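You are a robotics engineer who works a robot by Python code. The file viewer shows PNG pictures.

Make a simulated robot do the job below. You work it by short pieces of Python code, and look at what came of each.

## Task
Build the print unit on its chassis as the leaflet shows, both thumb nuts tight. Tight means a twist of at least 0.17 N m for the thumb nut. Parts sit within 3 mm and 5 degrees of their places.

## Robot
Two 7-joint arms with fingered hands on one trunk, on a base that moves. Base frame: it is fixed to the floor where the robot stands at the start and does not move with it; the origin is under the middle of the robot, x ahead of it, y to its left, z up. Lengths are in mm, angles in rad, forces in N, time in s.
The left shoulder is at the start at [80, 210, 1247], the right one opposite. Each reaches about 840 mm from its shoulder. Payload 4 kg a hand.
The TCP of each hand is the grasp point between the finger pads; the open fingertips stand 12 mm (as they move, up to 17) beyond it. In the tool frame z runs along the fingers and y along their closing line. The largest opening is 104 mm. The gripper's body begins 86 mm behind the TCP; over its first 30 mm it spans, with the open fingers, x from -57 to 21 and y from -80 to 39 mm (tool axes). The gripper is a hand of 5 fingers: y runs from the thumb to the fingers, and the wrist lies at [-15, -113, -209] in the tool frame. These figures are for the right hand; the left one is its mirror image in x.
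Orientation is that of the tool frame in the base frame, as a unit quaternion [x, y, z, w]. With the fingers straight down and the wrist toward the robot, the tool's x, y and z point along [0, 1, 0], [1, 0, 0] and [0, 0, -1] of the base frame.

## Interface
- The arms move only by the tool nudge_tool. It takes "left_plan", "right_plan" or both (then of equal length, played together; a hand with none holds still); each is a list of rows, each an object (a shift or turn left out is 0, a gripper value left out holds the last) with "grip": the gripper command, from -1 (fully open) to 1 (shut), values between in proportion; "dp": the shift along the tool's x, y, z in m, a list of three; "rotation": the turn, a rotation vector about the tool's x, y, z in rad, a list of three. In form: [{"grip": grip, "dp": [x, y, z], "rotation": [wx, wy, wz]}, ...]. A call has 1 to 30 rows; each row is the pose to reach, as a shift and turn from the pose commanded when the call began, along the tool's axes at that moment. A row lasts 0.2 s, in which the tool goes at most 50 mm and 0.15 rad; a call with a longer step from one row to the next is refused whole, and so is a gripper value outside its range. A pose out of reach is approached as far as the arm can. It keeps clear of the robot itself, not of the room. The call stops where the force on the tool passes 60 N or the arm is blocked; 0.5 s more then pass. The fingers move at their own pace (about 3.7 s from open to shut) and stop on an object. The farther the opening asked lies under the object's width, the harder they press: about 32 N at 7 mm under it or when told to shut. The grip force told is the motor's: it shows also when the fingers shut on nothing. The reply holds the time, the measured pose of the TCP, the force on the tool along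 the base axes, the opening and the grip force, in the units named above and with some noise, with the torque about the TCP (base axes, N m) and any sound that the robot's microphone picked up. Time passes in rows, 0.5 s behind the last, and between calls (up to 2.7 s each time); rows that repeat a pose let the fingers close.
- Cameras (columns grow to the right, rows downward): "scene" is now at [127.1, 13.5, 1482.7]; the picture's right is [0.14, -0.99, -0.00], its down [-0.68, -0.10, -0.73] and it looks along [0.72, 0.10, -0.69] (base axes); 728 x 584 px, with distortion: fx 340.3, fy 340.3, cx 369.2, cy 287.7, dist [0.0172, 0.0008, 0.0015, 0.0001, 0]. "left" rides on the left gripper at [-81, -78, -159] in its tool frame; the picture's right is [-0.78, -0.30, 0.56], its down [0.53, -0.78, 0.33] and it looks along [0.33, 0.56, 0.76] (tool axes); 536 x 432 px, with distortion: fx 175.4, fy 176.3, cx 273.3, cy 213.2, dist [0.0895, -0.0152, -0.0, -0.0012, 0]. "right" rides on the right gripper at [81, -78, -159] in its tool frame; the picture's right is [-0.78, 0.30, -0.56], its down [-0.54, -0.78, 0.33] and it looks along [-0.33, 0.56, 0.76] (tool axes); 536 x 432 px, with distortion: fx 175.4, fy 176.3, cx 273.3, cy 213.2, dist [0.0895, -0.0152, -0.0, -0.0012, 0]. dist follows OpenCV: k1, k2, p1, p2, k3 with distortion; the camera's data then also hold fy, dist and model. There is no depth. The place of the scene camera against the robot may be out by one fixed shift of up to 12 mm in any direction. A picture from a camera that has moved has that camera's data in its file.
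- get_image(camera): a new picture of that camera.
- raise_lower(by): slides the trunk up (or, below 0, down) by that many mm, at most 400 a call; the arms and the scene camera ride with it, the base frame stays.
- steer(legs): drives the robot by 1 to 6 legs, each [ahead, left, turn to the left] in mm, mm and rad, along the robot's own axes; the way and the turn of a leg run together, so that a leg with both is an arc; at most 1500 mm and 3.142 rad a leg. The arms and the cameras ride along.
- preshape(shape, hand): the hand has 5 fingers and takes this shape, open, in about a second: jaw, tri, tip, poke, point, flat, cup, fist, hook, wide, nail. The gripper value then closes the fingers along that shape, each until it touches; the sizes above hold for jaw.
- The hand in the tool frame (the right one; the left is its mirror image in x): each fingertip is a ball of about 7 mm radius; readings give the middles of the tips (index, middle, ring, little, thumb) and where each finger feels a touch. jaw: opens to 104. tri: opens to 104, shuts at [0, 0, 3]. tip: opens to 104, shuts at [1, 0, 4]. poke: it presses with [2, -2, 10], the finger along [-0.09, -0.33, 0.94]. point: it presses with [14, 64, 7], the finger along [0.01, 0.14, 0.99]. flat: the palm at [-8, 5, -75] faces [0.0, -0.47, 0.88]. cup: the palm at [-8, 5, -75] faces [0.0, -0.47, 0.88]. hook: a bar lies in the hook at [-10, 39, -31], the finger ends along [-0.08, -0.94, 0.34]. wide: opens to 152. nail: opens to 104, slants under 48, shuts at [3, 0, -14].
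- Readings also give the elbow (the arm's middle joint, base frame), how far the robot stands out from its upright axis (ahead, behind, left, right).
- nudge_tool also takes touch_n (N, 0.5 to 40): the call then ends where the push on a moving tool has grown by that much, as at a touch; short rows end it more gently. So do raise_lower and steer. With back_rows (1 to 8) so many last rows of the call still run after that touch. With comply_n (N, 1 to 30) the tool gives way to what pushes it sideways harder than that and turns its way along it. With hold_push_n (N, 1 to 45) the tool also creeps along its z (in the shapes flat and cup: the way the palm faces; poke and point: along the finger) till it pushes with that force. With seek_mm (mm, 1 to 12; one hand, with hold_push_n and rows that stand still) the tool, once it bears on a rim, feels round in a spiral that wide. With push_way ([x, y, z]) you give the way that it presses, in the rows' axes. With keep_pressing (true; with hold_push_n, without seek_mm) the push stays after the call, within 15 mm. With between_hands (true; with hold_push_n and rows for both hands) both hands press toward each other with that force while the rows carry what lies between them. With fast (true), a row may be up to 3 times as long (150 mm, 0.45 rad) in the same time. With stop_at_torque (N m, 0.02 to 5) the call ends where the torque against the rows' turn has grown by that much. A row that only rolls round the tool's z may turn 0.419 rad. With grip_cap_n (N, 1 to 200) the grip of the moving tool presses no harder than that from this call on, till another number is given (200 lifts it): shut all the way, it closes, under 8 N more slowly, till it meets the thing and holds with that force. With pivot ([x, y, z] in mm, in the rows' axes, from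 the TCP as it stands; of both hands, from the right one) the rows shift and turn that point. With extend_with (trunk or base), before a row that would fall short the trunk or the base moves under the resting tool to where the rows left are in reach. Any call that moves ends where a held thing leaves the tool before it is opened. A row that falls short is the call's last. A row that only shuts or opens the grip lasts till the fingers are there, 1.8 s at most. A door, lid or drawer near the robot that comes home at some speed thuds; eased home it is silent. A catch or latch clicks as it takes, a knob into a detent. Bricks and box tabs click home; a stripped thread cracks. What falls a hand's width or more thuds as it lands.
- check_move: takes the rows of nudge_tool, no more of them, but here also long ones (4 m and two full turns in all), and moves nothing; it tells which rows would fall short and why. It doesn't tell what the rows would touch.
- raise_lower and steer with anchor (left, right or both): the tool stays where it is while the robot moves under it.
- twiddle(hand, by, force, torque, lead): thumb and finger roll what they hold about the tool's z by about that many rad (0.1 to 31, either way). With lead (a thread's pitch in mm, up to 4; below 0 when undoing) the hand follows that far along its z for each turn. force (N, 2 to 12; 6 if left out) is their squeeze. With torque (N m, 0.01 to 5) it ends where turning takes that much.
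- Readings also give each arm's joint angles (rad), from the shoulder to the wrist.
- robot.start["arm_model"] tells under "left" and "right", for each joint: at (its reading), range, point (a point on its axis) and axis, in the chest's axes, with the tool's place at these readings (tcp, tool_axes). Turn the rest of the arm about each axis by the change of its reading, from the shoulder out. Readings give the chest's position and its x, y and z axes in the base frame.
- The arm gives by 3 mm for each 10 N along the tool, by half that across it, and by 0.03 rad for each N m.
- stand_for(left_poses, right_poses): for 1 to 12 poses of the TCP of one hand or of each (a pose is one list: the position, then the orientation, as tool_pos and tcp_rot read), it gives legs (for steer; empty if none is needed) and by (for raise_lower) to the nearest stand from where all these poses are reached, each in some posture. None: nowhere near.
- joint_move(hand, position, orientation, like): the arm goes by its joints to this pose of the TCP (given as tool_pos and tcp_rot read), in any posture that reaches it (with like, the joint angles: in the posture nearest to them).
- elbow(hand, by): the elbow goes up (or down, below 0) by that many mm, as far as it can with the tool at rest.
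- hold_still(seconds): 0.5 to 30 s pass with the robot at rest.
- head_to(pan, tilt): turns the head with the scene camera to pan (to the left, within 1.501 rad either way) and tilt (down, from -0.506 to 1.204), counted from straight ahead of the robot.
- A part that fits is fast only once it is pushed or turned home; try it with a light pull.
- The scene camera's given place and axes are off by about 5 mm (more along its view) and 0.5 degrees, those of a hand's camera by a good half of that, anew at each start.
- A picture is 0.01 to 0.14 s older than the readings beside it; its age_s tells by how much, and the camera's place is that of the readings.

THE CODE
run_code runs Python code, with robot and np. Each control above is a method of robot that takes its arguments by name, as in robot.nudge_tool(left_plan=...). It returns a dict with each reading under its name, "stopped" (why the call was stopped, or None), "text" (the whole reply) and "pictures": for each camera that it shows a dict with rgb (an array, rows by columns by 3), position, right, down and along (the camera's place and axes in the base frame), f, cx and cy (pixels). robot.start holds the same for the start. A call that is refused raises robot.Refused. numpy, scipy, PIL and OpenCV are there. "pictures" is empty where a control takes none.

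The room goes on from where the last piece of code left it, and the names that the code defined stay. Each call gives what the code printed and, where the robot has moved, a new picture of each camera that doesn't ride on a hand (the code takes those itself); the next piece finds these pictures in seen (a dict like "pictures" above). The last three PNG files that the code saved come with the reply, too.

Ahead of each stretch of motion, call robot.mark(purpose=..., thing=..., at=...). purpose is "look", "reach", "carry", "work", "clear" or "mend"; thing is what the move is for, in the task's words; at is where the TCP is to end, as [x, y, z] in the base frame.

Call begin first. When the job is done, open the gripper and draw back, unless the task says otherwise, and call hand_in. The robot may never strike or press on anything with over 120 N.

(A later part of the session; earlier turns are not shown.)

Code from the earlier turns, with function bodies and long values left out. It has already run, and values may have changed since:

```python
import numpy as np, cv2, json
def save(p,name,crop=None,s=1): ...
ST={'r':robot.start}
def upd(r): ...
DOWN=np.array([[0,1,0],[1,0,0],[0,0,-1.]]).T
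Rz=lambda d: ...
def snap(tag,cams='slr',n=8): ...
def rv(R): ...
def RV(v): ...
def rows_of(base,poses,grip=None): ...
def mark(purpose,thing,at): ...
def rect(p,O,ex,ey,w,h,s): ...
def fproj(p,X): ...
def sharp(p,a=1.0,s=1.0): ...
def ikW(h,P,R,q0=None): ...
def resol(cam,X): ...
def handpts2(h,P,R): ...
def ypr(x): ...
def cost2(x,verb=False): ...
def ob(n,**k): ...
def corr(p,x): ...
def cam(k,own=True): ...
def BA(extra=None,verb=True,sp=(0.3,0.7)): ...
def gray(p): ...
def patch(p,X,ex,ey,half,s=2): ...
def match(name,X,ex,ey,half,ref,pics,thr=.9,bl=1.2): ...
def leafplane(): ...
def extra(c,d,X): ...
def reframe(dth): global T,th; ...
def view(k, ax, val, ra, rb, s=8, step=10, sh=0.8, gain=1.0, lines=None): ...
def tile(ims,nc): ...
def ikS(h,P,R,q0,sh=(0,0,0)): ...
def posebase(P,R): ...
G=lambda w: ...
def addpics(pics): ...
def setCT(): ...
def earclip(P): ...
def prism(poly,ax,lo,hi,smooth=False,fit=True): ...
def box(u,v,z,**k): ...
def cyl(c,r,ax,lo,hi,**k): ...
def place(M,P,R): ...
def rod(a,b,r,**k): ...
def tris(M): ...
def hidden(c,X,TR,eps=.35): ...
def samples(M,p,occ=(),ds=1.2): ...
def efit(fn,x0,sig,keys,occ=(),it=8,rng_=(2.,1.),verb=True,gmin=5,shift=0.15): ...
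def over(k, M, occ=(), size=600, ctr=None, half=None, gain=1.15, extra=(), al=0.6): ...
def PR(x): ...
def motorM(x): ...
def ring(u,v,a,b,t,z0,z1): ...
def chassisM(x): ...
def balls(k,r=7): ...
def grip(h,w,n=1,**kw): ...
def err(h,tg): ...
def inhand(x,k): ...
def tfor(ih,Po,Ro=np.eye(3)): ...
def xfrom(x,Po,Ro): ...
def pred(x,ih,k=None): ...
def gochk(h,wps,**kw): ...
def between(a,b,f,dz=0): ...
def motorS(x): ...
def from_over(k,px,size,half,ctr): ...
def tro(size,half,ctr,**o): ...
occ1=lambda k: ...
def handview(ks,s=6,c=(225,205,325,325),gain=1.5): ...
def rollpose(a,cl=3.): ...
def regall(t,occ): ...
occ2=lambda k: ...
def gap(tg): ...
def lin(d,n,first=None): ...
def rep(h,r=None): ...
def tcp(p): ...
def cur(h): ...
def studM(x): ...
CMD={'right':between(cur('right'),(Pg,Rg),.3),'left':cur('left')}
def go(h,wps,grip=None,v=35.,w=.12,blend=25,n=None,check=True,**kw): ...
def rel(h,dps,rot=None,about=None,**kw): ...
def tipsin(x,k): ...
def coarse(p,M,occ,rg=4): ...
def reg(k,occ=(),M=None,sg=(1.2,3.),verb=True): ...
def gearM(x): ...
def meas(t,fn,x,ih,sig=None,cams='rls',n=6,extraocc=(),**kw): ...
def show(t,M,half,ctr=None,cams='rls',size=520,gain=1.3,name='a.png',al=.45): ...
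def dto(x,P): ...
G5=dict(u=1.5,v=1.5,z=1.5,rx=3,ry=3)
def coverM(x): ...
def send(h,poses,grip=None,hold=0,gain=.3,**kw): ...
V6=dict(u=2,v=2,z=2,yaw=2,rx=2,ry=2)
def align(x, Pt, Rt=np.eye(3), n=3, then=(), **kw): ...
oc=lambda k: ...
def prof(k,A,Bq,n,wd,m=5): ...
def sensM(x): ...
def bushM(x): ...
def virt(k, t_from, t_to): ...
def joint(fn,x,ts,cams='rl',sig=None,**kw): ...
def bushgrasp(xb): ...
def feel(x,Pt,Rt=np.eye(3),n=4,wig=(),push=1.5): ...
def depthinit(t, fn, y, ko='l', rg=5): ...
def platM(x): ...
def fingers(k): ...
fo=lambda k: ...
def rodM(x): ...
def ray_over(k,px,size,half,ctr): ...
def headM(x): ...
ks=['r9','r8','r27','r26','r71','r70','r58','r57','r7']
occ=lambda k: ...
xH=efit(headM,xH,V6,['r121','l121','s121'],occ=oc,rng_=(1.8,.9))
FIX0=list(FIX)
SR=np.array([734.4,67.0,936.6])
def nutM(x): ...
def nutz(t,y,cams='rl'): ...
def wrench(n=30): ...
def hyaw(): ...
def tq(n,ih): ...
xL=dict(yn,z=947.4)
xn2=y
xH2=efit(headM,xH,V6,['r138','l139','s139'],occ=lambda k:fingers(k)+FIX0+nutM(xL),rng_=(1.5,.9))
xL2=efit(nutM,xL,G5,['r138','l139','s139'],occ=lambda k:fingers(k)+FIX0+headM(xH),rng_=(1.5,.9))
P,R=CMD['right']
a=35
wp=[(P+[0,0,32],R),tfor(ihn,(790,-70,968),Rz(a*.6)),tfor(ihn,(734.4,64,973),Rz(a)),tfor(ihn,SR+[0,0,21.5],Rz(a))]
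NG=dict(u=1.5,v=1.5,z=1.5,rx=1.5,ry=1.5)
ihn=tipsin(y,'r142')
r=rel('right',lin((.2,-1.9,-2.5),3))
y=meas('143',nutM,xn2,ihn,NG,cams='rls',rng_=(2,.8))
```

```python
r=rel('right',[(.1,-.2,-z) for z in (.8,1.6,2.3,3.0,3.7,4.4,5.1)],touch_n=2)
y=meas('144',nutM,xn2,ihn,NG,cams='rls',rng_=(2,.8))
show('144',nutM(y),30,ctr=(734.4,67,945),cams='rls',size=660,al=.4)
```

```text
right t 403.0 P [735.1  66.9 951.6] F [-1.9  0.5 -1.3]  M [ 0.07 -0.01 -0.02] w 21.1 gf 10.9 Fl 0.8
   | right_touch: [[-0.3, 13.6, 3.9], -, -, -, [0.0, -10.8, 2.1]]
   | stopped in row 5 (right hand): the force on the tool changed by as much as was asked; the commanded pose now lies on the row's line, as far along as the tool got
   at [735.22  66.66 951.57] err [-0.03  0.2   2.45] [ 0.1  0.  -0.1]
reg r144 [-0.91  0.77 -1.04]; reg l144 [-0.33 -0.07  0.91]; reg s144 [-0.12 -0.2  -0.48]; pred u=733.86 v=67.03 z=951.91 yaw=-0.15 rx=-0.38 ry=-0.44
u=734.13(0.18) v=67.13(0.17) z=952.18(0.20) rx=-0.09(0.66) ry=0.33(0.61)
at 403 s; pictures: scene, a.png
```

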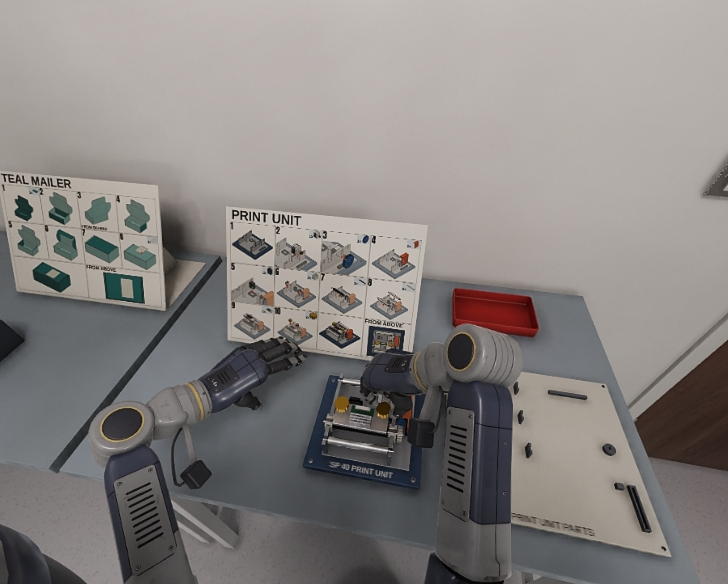

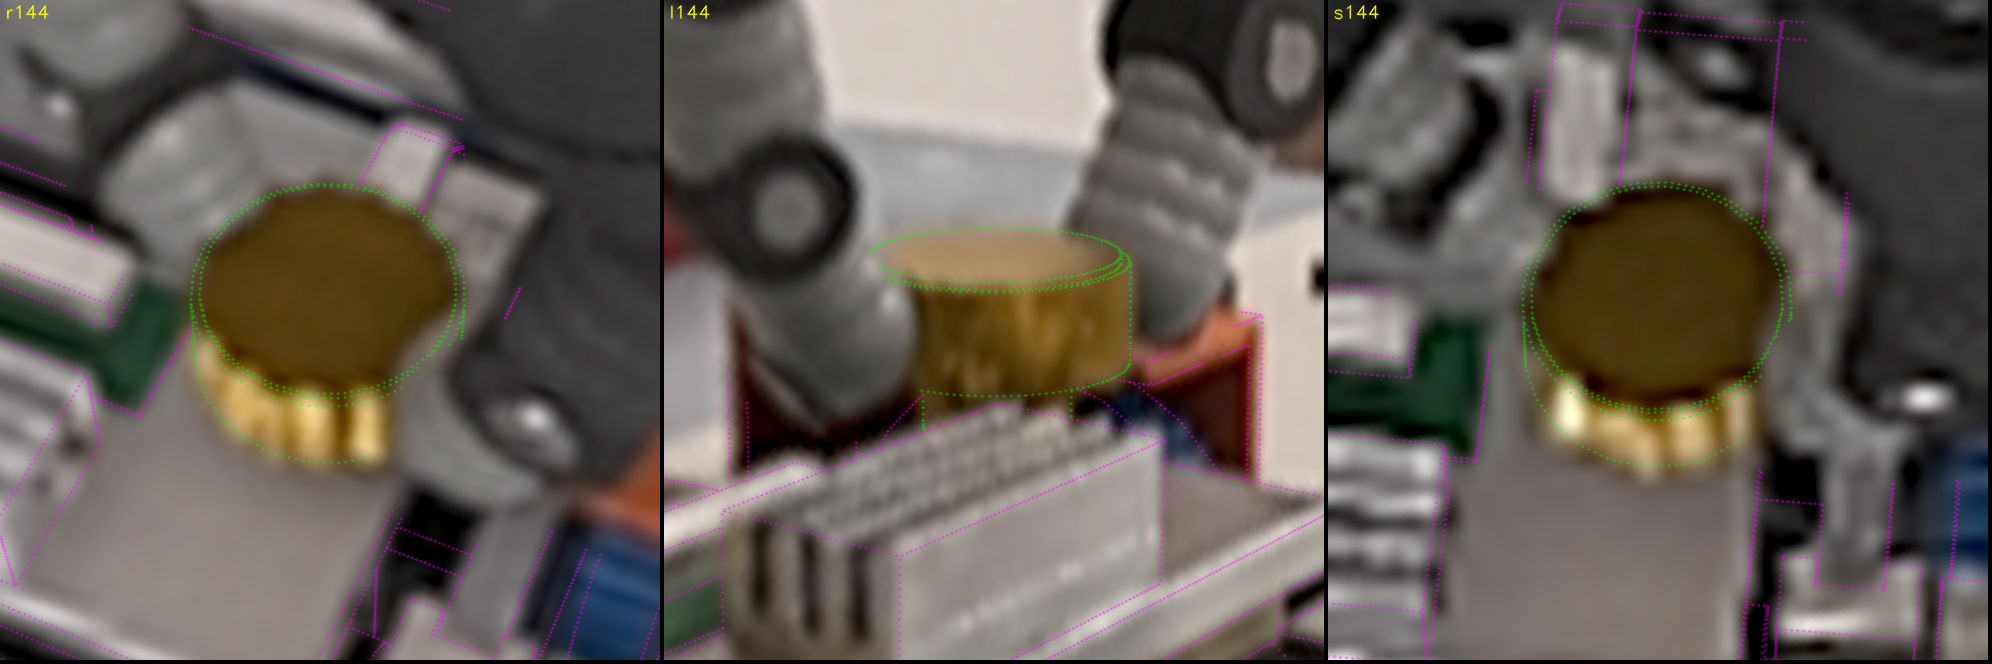

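```python
ihn=tipsin(y,'r144')
P,R=CMD['right'];c=P+R@ihn[0]
mark('work','thumb nut',P+[0,0,-3.5])
r=rel('right',[np.array([-.6,.1,-1.8])*min(1,(i+1)/2) for i in range(5)],rot=[0,0,-30],about=c,hold=1,stop_at_torque=.12)
r=rel('right',[(0,0,1.6),(0,0,3.0)],hold=2);print(r['right_fingertips'],hyaw())
yn=nutz('145',dict(y,u=734.2,v=67.05,rx=0,ry=0),'rls')
```

```text
tips in part [ 6.2 16.8 -5.9] [ -5.7 -16.   -4.2] mid [ 0.3  0.4 -5. ]
right t 404.4 P [735.2  66.6 951.5] F [0.1 2.8 2. ]  M [0.05 0.   0.02] w 20.7 gf 11.5 Fl 0.4
   | right_touch: [[0.1, 12.5, 4.4], -, -, -, [1.0, -10.5, 3.3]]
   at [735.19  66.37 952.55] err [ 0.47 -0.23  2.78] [0.1 0.  0.1]
right t 405.2 P [735.6  66.1 952.3] F [-0.9  2.1 -1.2] mean [-1.2  2.8 -1.7] M [ 0.02  0.01 -0.02] w 20.4 gf 11.0 Fl 0.3
   | right_touch: [[-0.2, 11.2, 3.5], -, -, -, [0.0, -11.3, 3.1]]
   at [735.43  66.83 952.39] err [ 0.71  0.23 -0.38] [-0.5  0.1  0.1]
[[0.2, 17.6, 4.3], [-8.1, -3.6, -59.3], [-24.7, -3.6, -65.7], [-37.3, -5.4, -69.3], [1.0, -16.9, 3.6]] 39.5
reg r145 [ 0.05 -1.06 -1.88]; reg l145 [-0.18  0.54 -0.01]; reg s145 [ 0.07 -0.16 -0.66]; u=734.20(0.12) v=67.00(0.11) z=951.94(0.18)
tips in part [14.5 11.  -5.7] [-12.5 -10.4  -4.8] mid [ 1.   0.3 -5.3]
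[ 1.021 -0.643 -1.297]
at 405 s; pictures: scene, a.png
```

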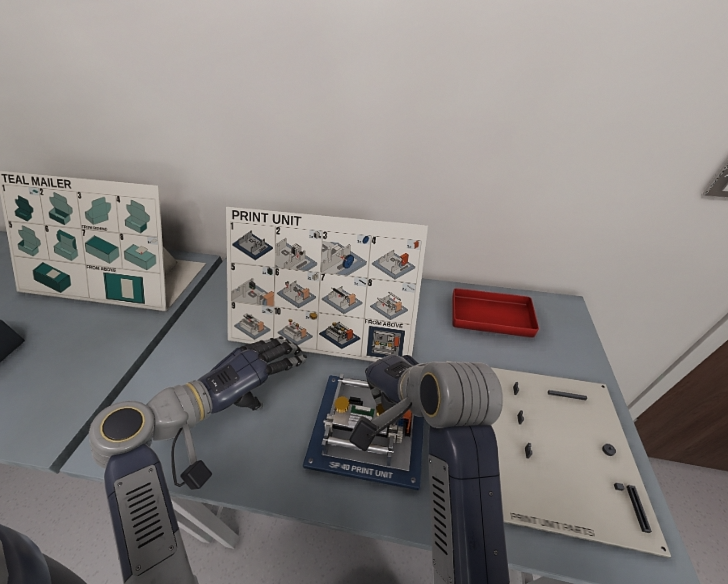

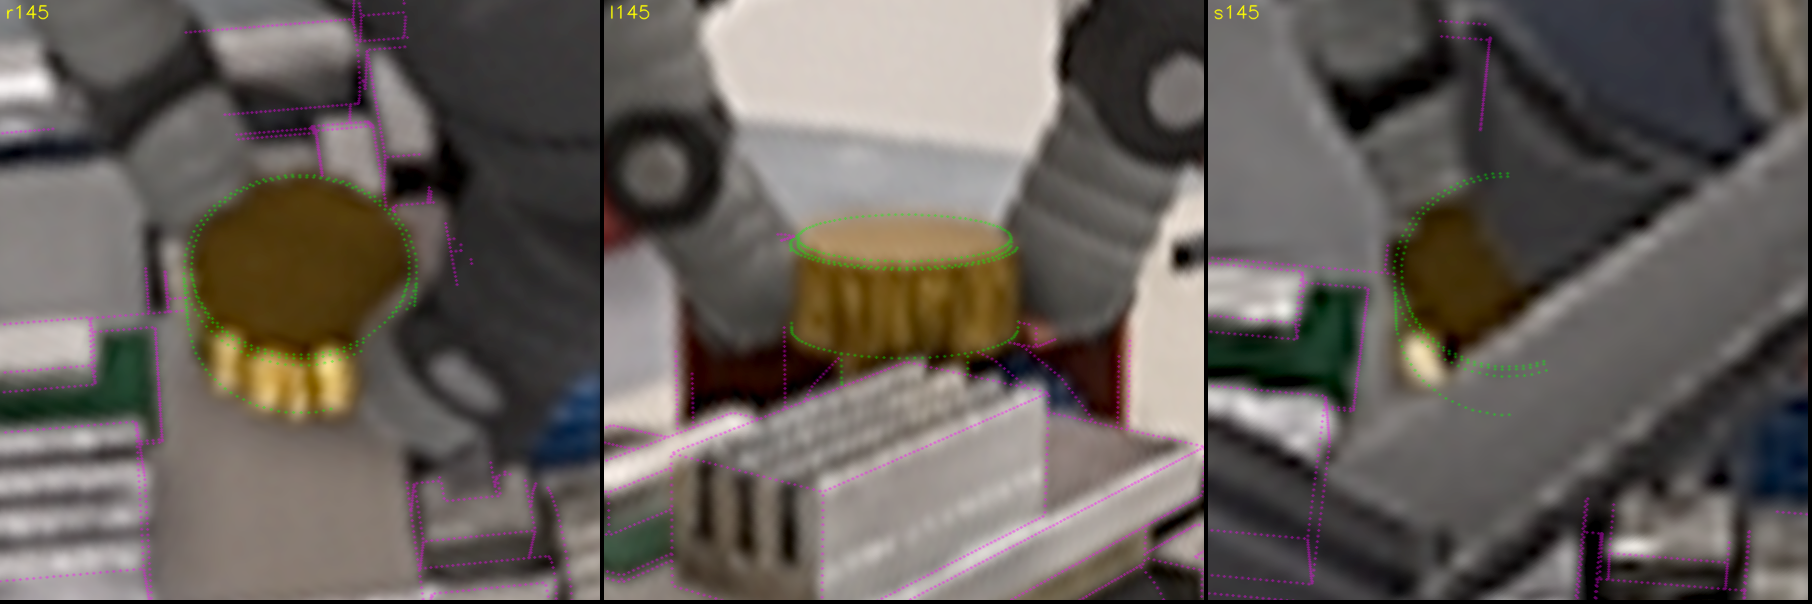

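```python
r=rel('right',[(-.5,1.0,-.6)])
r=upd(robot.twiddle(hand='right',by=21,force=6,torque=0.08,lead=1.1));rep('right');print(r['right_fingertips'],hyaw());CMD['right']=cur('right')
yn=nutz('146',dict(yn,z=948.2),'rls')
```

```text
right t 405.7 P [735.5  66.4 952.2] F [-1.6  0.7 -0.9]  M [ 0.04 -0.04  0.  ] w 19.9 gf 10.7 Fl 0.4
   | right_touch: [[-0.3, 12.2, 3.7], -, -, -, [1.9, -12.4, 3.2]]
   at [735.34  67.16 952.23] err [ 1.12 -0.44  0.06] [-0.5 -0.   0.1]
right t 473.2 P [735.2  66.4 948.1] F [-0.2 -0.3  0.6] mean [-0.1 -0.9  0.4] M [-0.03 -0.03  0.  ] w 31.4 gf 0.1 Fl 0.6
   | fingers rolled: 19.827
   | strokes: 29
   | stopped: the twist at the wrist rose to the torque asked for
[[0.0, 22.6, 3.5], [-9.6, -4.4, -49.4], [-24.8, -7.3, -56.7], [-36.0, -9.0, -63.6], [1.0, -22.8, 3.7]] -8.1
reg r146 [ 1.02 -0.88 -0.33]; reg l146 [-0.18  0.73  0.15]; reg s146 [-0.06 -0.5  -0.13]; u=734.23(0.12) v=67.06(0.13) z=948.14(0.18)
tips in part [23.5 -3.8 -4.6] [-21.4   3.4  -4.7] mid [ 1.  -0.2 -4.6]
[ 0.532 -1.165 -1.048]
at 473 s; pictures: scene, a.png
```

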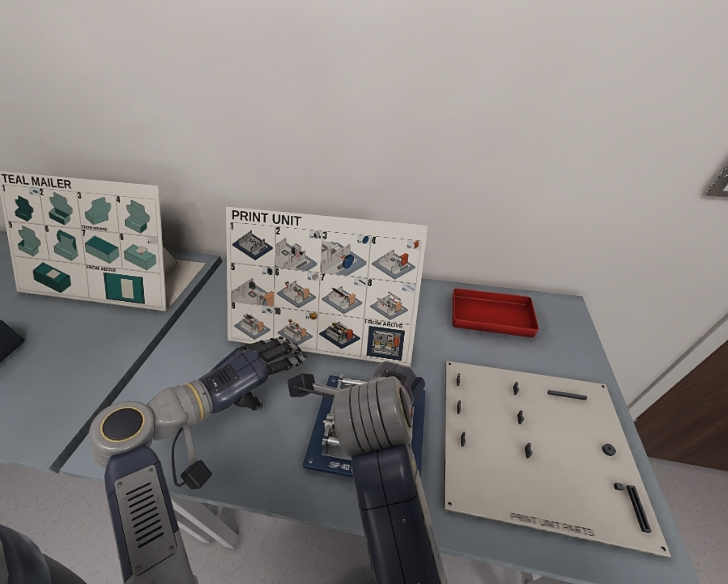

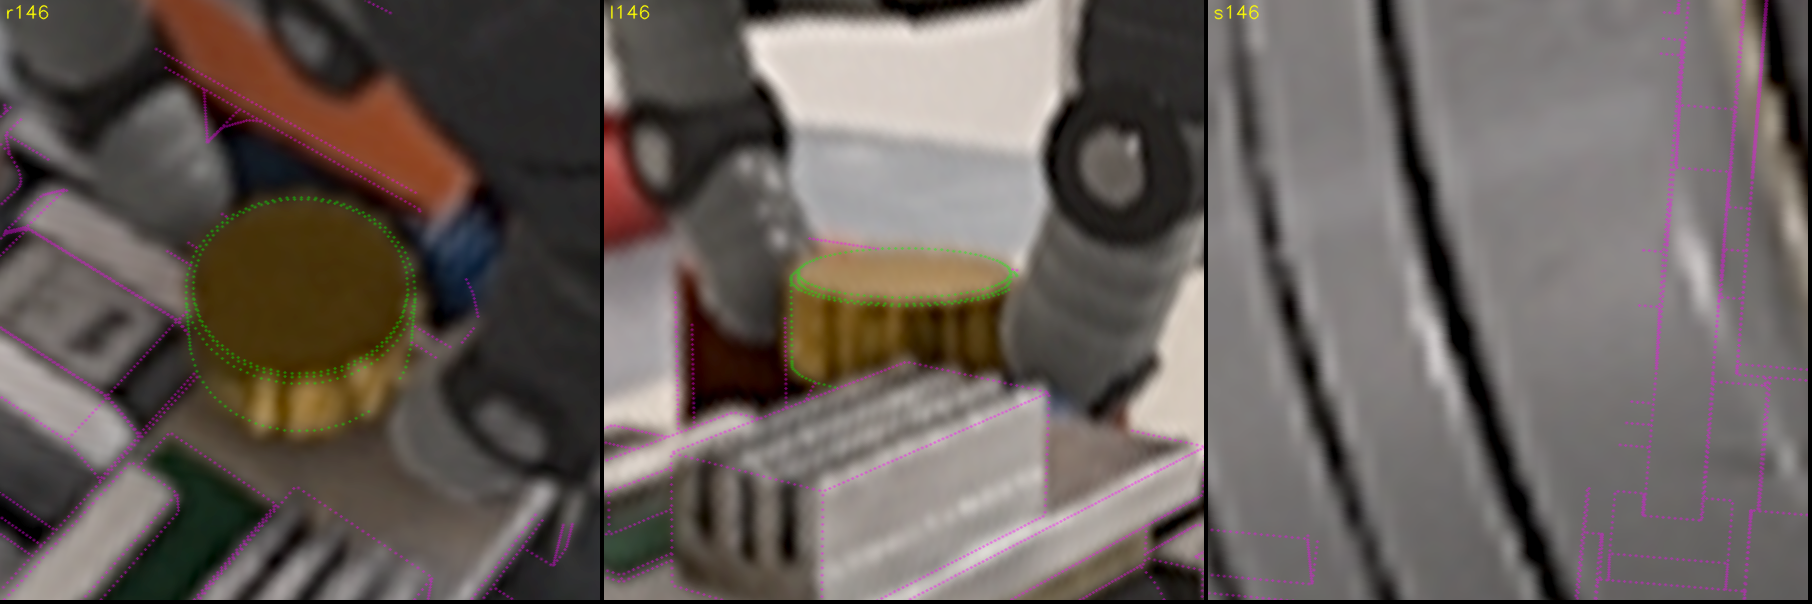

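```python
r=rel('right',lin((-.5,0,.2),6),rot=[0,0,44])
yn=nutz('147',yn,'rl');ih=inhand(yn,'r147')[0]
if abs(ih[0]-.5)<1.8 and abs(ih[1]+.4)<1.8 and -3<ih[2]<.5:
    r=grip('right',0,2,grip_cap_n=24)
    r=rel('right',[(0,0,0)]*19,rot=[0,0,-47.5],stop_at_torque=.2);print(r['right_fingertips'],'yaw',hyaw())
    yn=nutz('148',yn)
    o=tq(2,inhand(yn,'r148'))
```

```text
right t 474.9 P [735.1  66.6 950.2] F [0.6 0.6 0.4]  M [-0.01  0.01 -0.03] w 31.8 gf 0.0 Fl 0.7
   at [734.53  66.96 949.7 ] err [0.27 0.16 1.73] [0.2 0.  0.6]
reg r147 [ 0.74 -0.44 -0.95]; reg l147 [-0.21  0.7   0.06]; u=734.16(0.12) v=67.03(0.12) z=948.11(0.18)
tips in part [18.8 13.4 -3.4] [-18.3 -12.9  -3.5] mid [ 0.3  0.2 -3.4]
[ 0.476 -0.442  0.167]
right t 476.6 P [736.3  65.3 948.9] F [ 3.2 -3.   0.3] mean [ 0.6  0.  -0.1] M [-0.   -0.08 -0.15] w 22.7 gf 22.2 Fl 0.9
   | right_touch: [[8.5, 11.6, 3.8], -, -, -, [1.1, -11.9, 1.4]]
   tips [9.3, 15.8, 3.9] [-0.6, -15.5, 1.9]
right t 478.5 P [734.9  68.8 948.1] F [-0.3  1.4  0. ]  M [0.01 0.03 0.18] w 16.9 gf 24.2 Fl 0.6
   | right_touch: [[0.8, 12.6, 4.2], -, -, -, [0.5, -11.9, 1.2]]
   | stopped in row 4 (right hand): the torque grew by the amount asked; the commanded pose is now the measured one
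   at [734.06  68.82 948.18] err [-0.29  1.97 -0.31] [ 0.3  0.2 40.1]
[[2.4, 16.4, 4.1], [-9.8, -1.9, -59.2], [-25.4, -4.0, -66.0], [-37.0, -4.9, -70.2], [-0.3, -16.4, 2.0]] yaw 28.8
reg r148 [ 1.08 -0.43 -0.77]; reg l148 [-0.2   0.77  0.13]; u=734.16(0.13) v=67.08(0.13) z=948.01(0.18)
tips in part [13.4 11.4 -4.7] [-14.   -6.8  -2.4] mid [-0.3  2.3 -3.5]
[-1.089 -0.896 -0.476]
479.1 [ 0.9  0.8 -0. ] [ 0.019 -0.006  0.2  ] 0.199 []
479.6 [0.7 0.4 0.1] [-0.006 -0.019  0.28 ] 0.279 []
mean 0.239
at 480 s; pictures: scene, a.png
```

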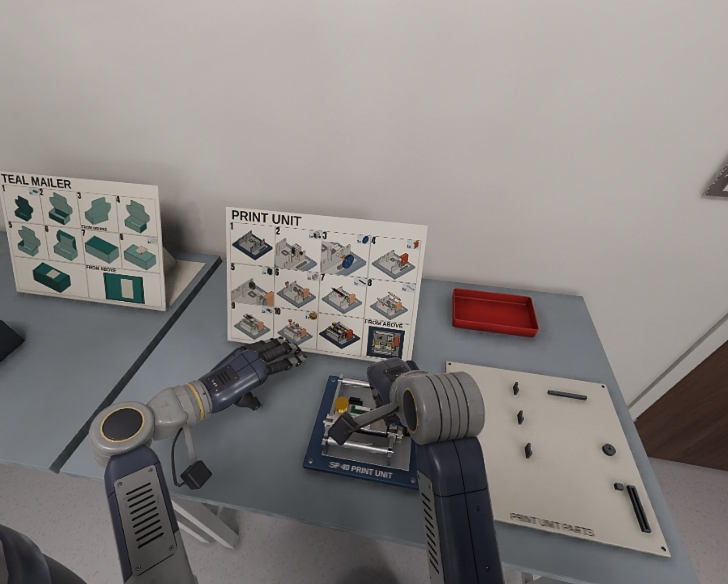

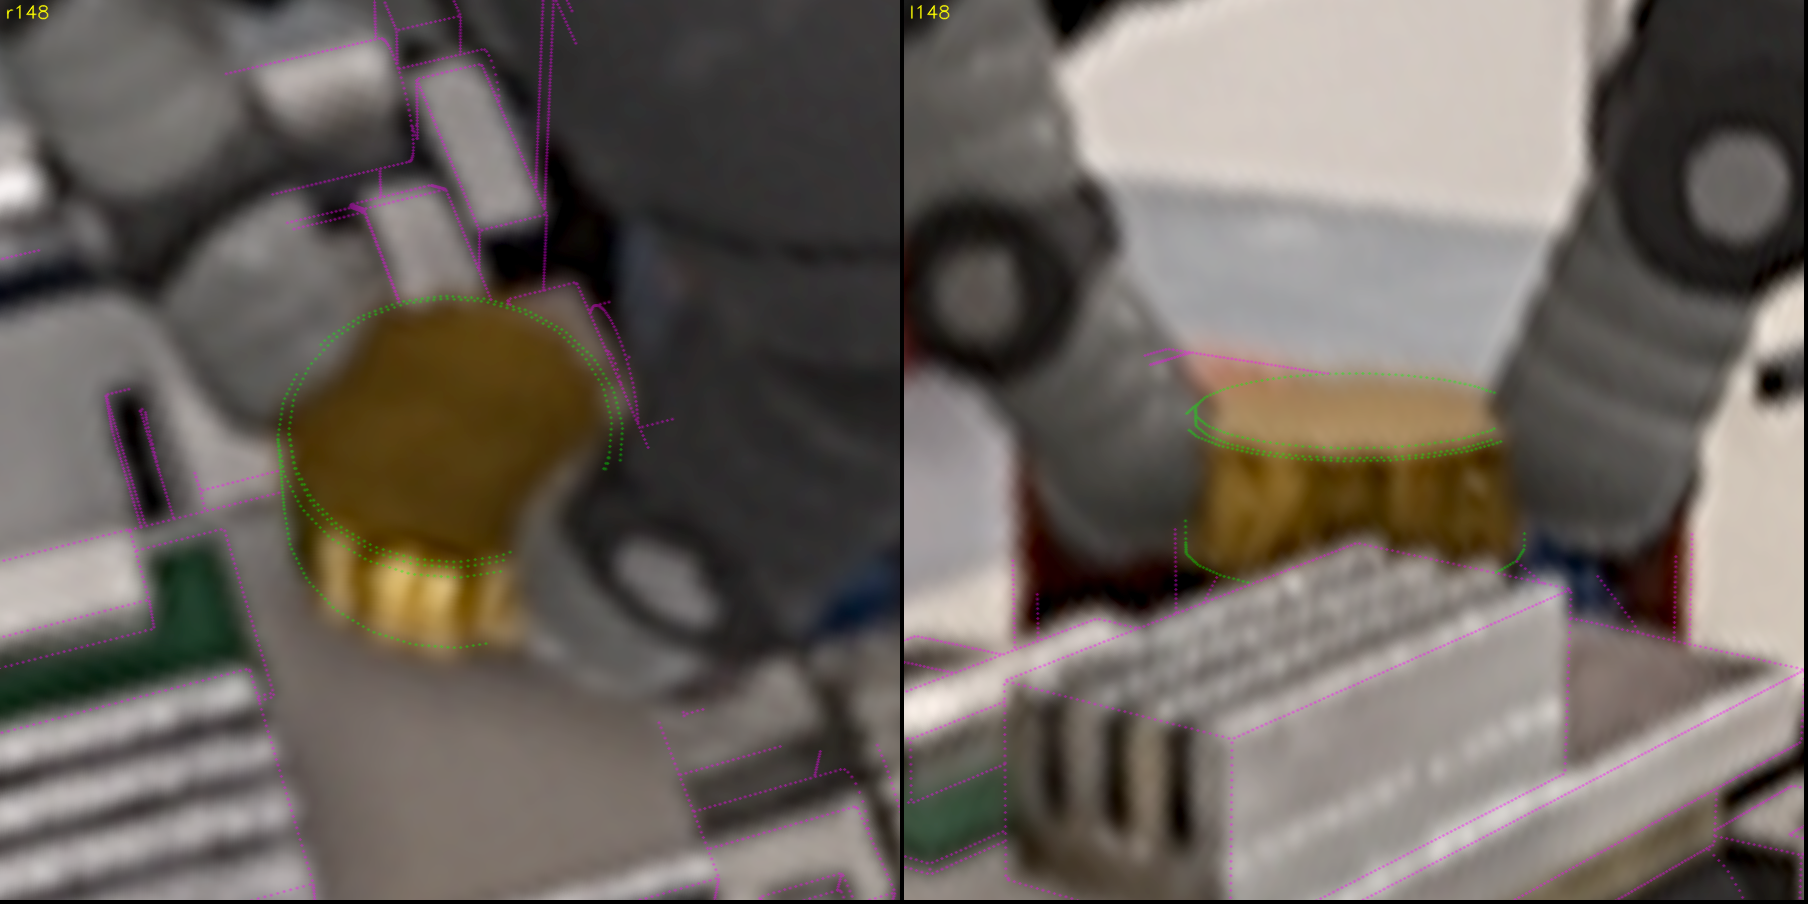

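```python
print(ST['r']['right_fingertips'])
o=tq(3,inhand(yn,'r148'));rep('right');print(ST['r']['right_fingertips'])
```

```text
[[2.4, 16.4, 4.1], [-9.8, -1.9, -59.2], [-25.4, -4.0, -66.0], [-37.0, -4.9, -70.2], [1.0, -16.1, 2.3]]
480.1 [1.3 0.4 0.1] [0.006 0.019 0.27 ] 0.268 []
480.6 [1.4 0.  0.1] [0.018 0.026 0.22 ] 0.218 []
481.1 [ 2.  -0.8 -0. ] [ 0.041 -0.002  0.22 ] 0.217 []
mean 0.234
right t 481.1 P [733.9  67.3 949.4] F [ 2.7 -1.2  0.5] mean [ 2.  -0.8 -0. ] M [ 0.04 -0.    0.22] w 17.0 gf 23.8 Fl 0.2
   | right_touch: [[1.3, 12.6, 4.1], -, -, -, [1.8, -12.0, 2.5]]
[[2.4, 16.4, 4.1], [-9.8, -1.9, -59.2], [-25.4, -4.0, -66.0], [-37.0, -4.9, -70.2], [1.9, -16.3, 2.0]]
at 481 s; pictures: scene
```

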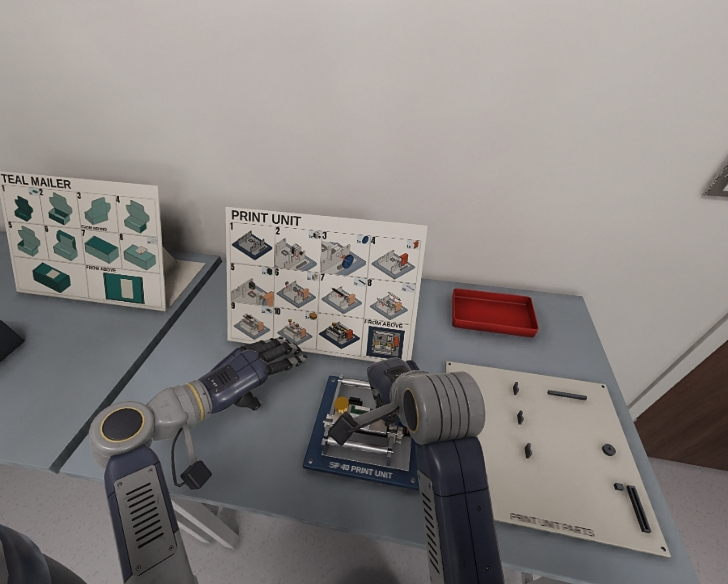

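```python
snap('149','rl',12)
P,R=cur('right');CMD['right']=(P,R)
endR=(np.array([640,-170,1030.]),Rz(15)@DOWN)
mark('clear','thumb nut',endR[0])
r=grip('right',34,1)
snap('150','rl',12)
xR=dict(yn)
for t in('149','150'):regall(t,lambda k:fingers(k)+nutM(xR))
def unwrap(k,x,a0,a1,top=False):
    p=sharp(cam(k),.8);a=np.radians(np.linspace(a0,a1,int(abs(a1-a0)*5)))
    if top: rr=np.linspace(14.5,8.5,90)[:,None];zz=np.zeros_like(rr)-.3
    else: zz=np.linspace(1,-11,120)[:,None];rr=np.zeros_like(zz)+11.8
    X=np.stack([x['u']+rr*np.cos(a),x['v']+rr*np.sin(a),x['z']+zz+0*a],-1);uv=fproj(p,X.reshape(-1,3)).reshape(*X.shape[:2],2).astype(np.float32)
    im=cv2.remap(p['rgb'],uv[...,0],uv[...,1],cv2.INTER_CUBIC);im=(255*(im/255.)**(1/1.4)).astype(np.uint8)
    for i in range(0,im.shape[1],100):cv2.line(im,(i,0),(i,8),(0,255,255),1)
    cv2.putText(im,k,(5,24),0,.5,(255,255,0),1,cv2.LINE_AA);return im
save(np.concatenate([unwrap(k,xR,30,220) for k in('l149','l150')]+[unwrap(k,xR,70,260) for k in('r149','r150')]+[unwrap(k,xL2,40,230) for k in('l135','l136','l137','l138','l139')]),'a.png')
save(np.concatenate([unwrap(k,xR,0,360,True) for k in('r147','r148','r149','r150')]+[unwrap(k,xL2,0,360,True) for k in('r135','r136','r137','r138')]),'b.png')
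```

```text
right t 482.6 P [732.6  67.3 949.5] F [-0.1  0.6 -1.1] mean [ 0.5  0.  -0.2] M [ 0.01 -0.01 -0.03] w 32.6 gf 0.1 Fl 1.2
   tips [0.4, 24.4, 3.4] [-0.2, -24.5, 2.5]
reg r149 [ 0.82  0.18 -1.89]; reg l149 [-0.54 -0.43  1.06]; reg r150 [ 0.07  0.07 -1.69]; reg l150 [-0.6  -0.59  1.01];
at 483 s; pictures: scene, a.png, b.png
```

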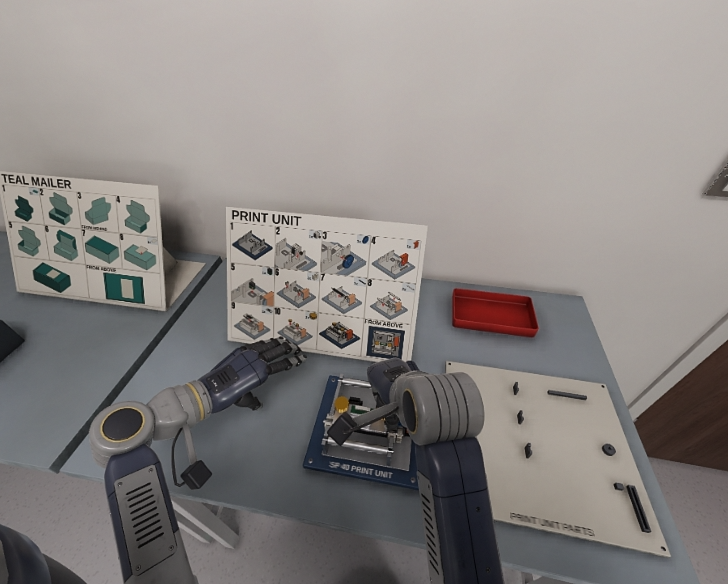

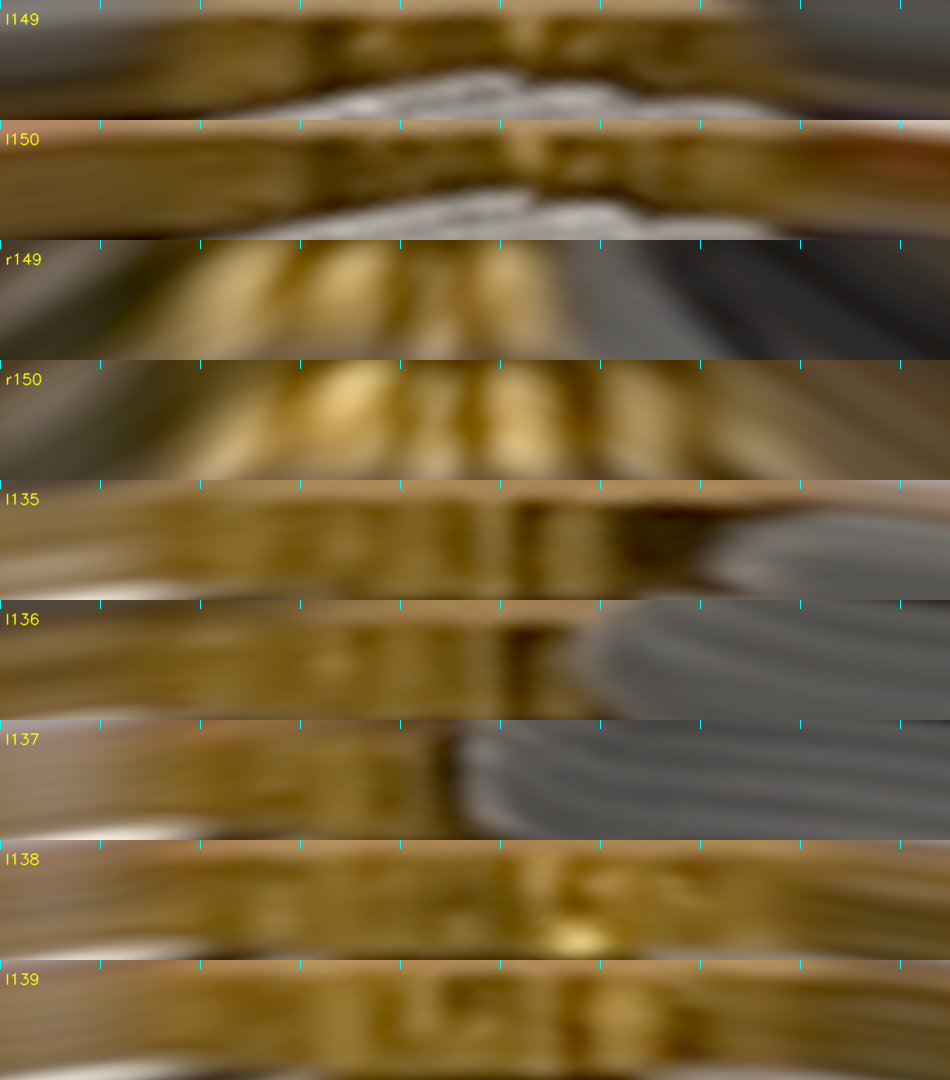

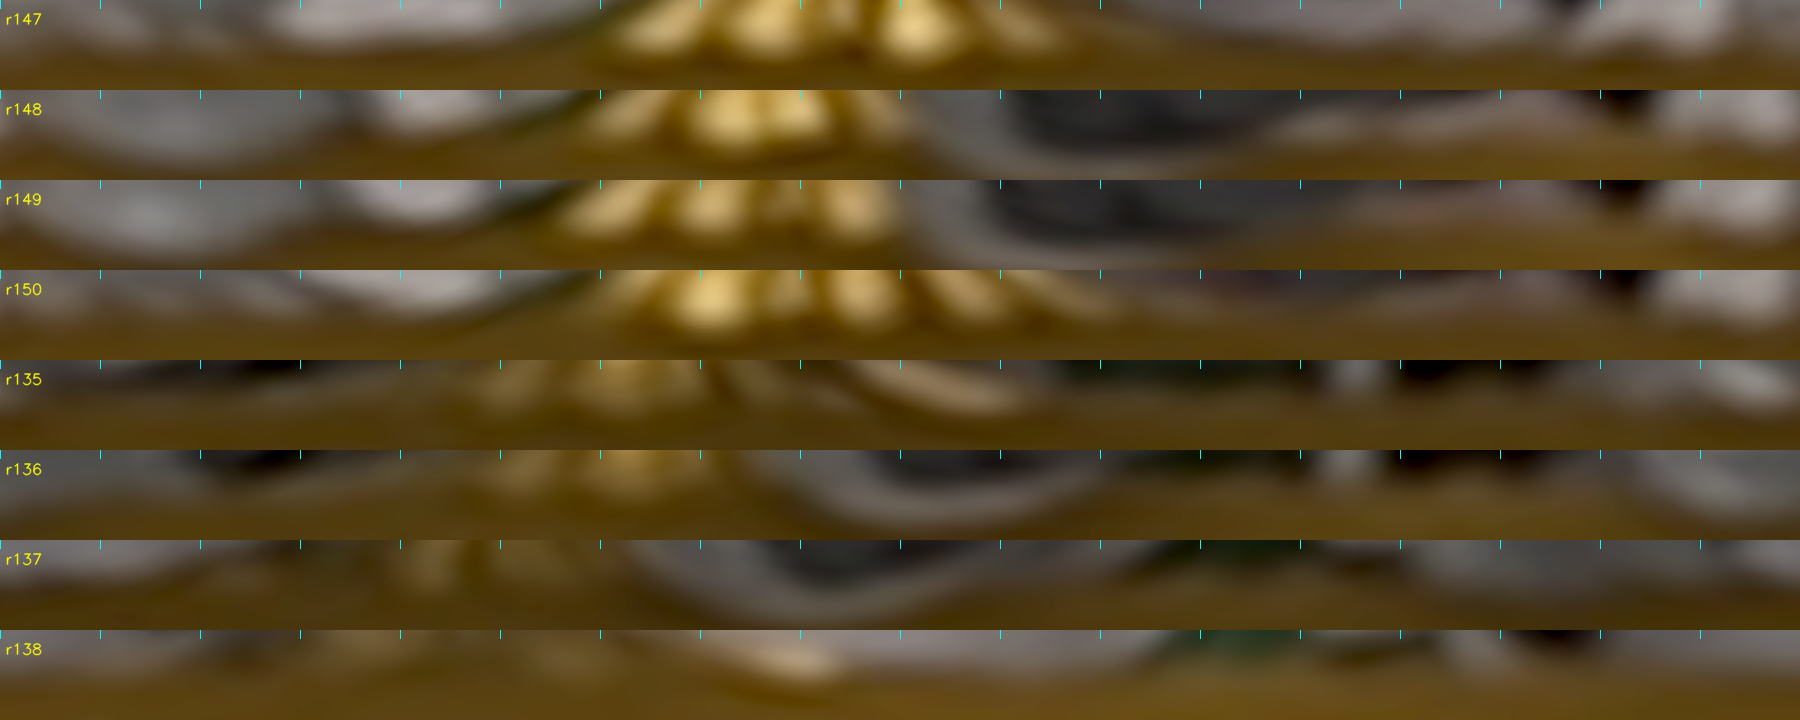

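```python
P,R=CMD['right']
r=go('right',[(P+[0,0,35],R),(np.array([742,0,1015.]),Rz(20)@DOWN)],grip=G(44),v=28,blend=14)
snap('151','r',10)
r=go('right',[endR],grip=-1.0,v=36)
snap('152','ls',14)
ALL=FIX0+headM(xH2)+nutM(xL2)+nutM(xR)
FIX=list(FIX0)
ks=['r151','l152','s152']
for k in ks: reg(k,lambda k:fingers(k)+headM(xH2)+nutM(xL2)+nutM(xR),sg=(1,3) if k[0]!='s' else (.5,1))
print()
xH3=efit(headM,xH2,V6,ks,occ=lambda k:fingers(k)+FIX0+nutM(xL2)+nutM(xR),rng_=(1.5,.9))
xL3=efit(nutM,xL2,G5,ks,occ=lambda k:fingers(k)+headM(xH2),rng_=(1.5,.9))
xR3=efit(nutM,xR,G5,ks,occ=lambda k:fingers(k)+headM(xH2),rng_=(1.5,.9))
save(tile([over(k,[],ctr=(745,95,905),half=95,size=760,gain=1.3) for k in ks]+[over(k,headM(xH3)+nutM(xL3)+nutM(xR3),extra=FIX0,occ=fo,ctr=(745,95,905),half=95,size=760,gain=1.3,al=.45) for k in ks],3),'a.png')
```

```text
right t 484.3 P [ 743.2   -1.9 1015. ] F [-0.4 -0.3  0.2]  M [ 0.01 -0.01  0.01] w 42.0 gf 0.0 Fl 0.5
   at [ 742.04   -1.28 1014.95] err [ 0.04 -1.28 -0.05] [ 0.   0.1 -0.5]
Traceback (most recent call last):
  File "code190", line 4, in <module>
    r=go('right',[endR],grip=-1.0,v=36)
  File "code51", line 16, in go
    if not tx.startswith('every'): raise RuntimeError(tx)
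                                   ^^^^^^^^^^^^^^^^^^^^^^
RuntimeError: right hand would fall short: row 6, 7, 8 (row 6: the arm would meet the robot's body; short by 15.0 mm and 0.0 rad; the last pose is in reach with the trunk moved by -100.0 mm; with extend_with the robot looks for a place from which the rows are in reach)
right fingertips at the last pose, as now bent (base frame): [[685.0, 42.0, 1025.0], [662.0, 17.0, 1076.0], [667.0, 1.0, 1085.0], [672.0, -9.0, 1091.0], [635.0, 10.0, 1026.0]]
at 484 s; pictures: scene
```

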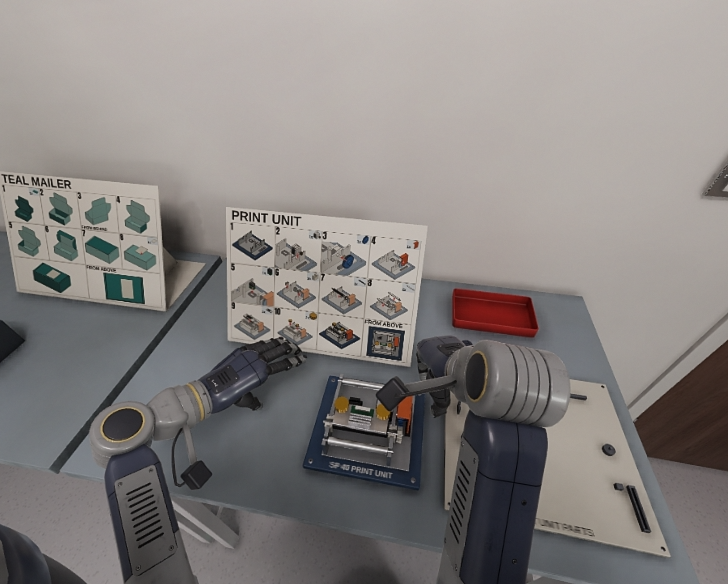

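View /workdir/runs/start0/a.png

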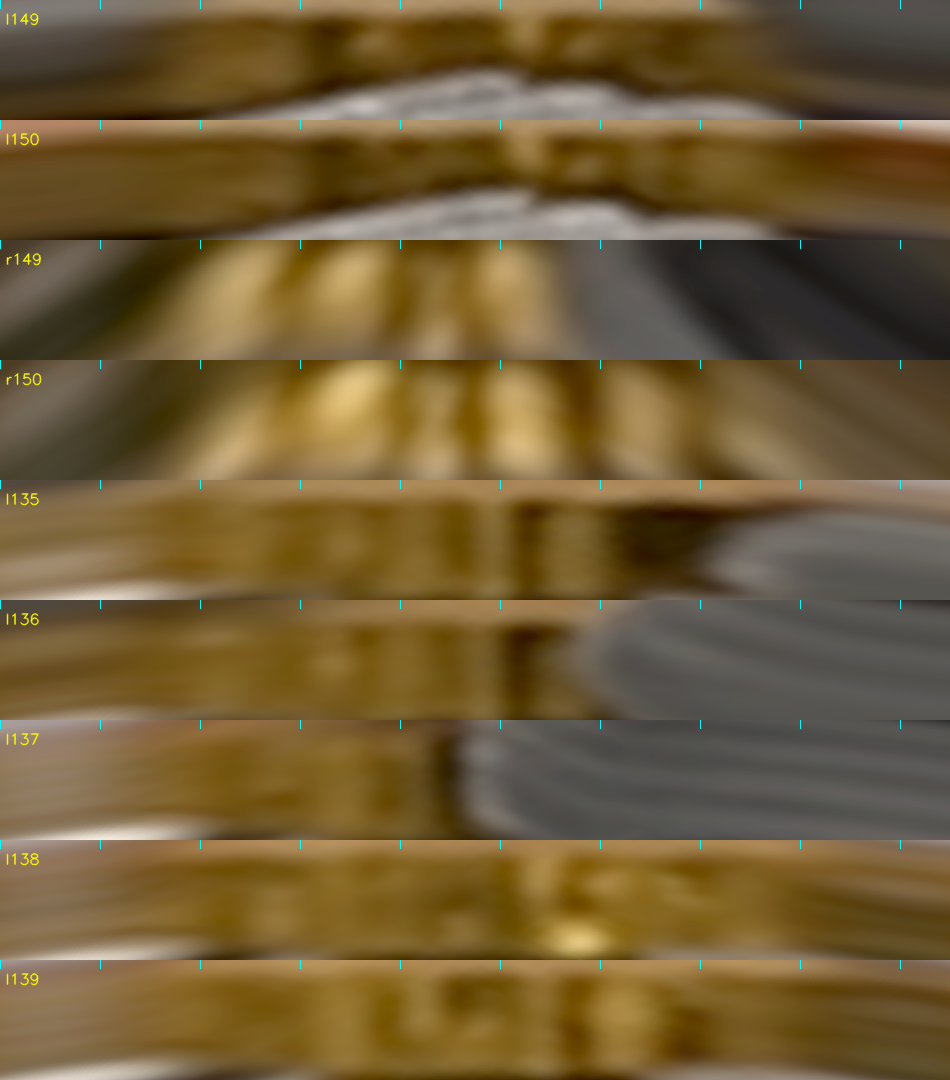

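```python
snap('151','ls',14)
FIX=list(FIX0)
ks=['r151','l151','s151']
for k in ks: reg(k,lambda k:fingers(k)+headM(xH2)+nutM(xL2)+nutM(xR),sg=(1,3) if k[0]!='s' else (.5,1))
print()
xH3=efit(headM,xH2,V6,ks,occ=lambda k:fingers(k)+FIX0+nutM(xL2)+nutM(xR),rng_=(1.5,.9))
xL3=efit(nutM,xL2,G5,ks,occ=lambda k:fingers(k)+headM(xH2),rng_=(1.5,.9))
xR3=efit(nutM,xR,G5,ks[:2],occ=lambda k:fingers(k)+headM(xH2),rng_=(1.5,.9))
save(tile([over(k,[],ctr=(745,95,905),half=95,size=740,gain=1.3) for k in ks]+[over(k,headM(xH3)+nutM(xL3)+nutM(xR3),extra=FIX0,occ=fo,ctr=(745,95,905),half=95,size=740,gain=1.3,al=.45) for k in ks],3),'a.png')
save(tile([over(k,[],ctr=c,half=h,size=900,gain=1.1) for k,c,h in(('r103',(885,120,915),75),('r129',(885,120,915),75))],2),'b.png')
```

```text
reg r151 [ 0.84 -0.12 -0.76]; reg l151 [-0.51 -0.73  0.94]; reg s151 [ 0.21 -0.14 -0.56]; 
u=733.96(0.12) v=102.75(0.14) z=932.09(0.18) yaw=-0.73(0.12) rx=-0.44(0.11) ry=-1.63(0.19)
u=734.16(0.16) v=139.04(0.15) z=948.02(0.19) rx=0.37(0.64) ry=0.36(0.61)
u=734.28(0.19) v=66.63(0.22) z=947.90(0.21) rx=0.20(0.62) ry=-0.17(0.76)
at 484 s; pictures: b.png
```

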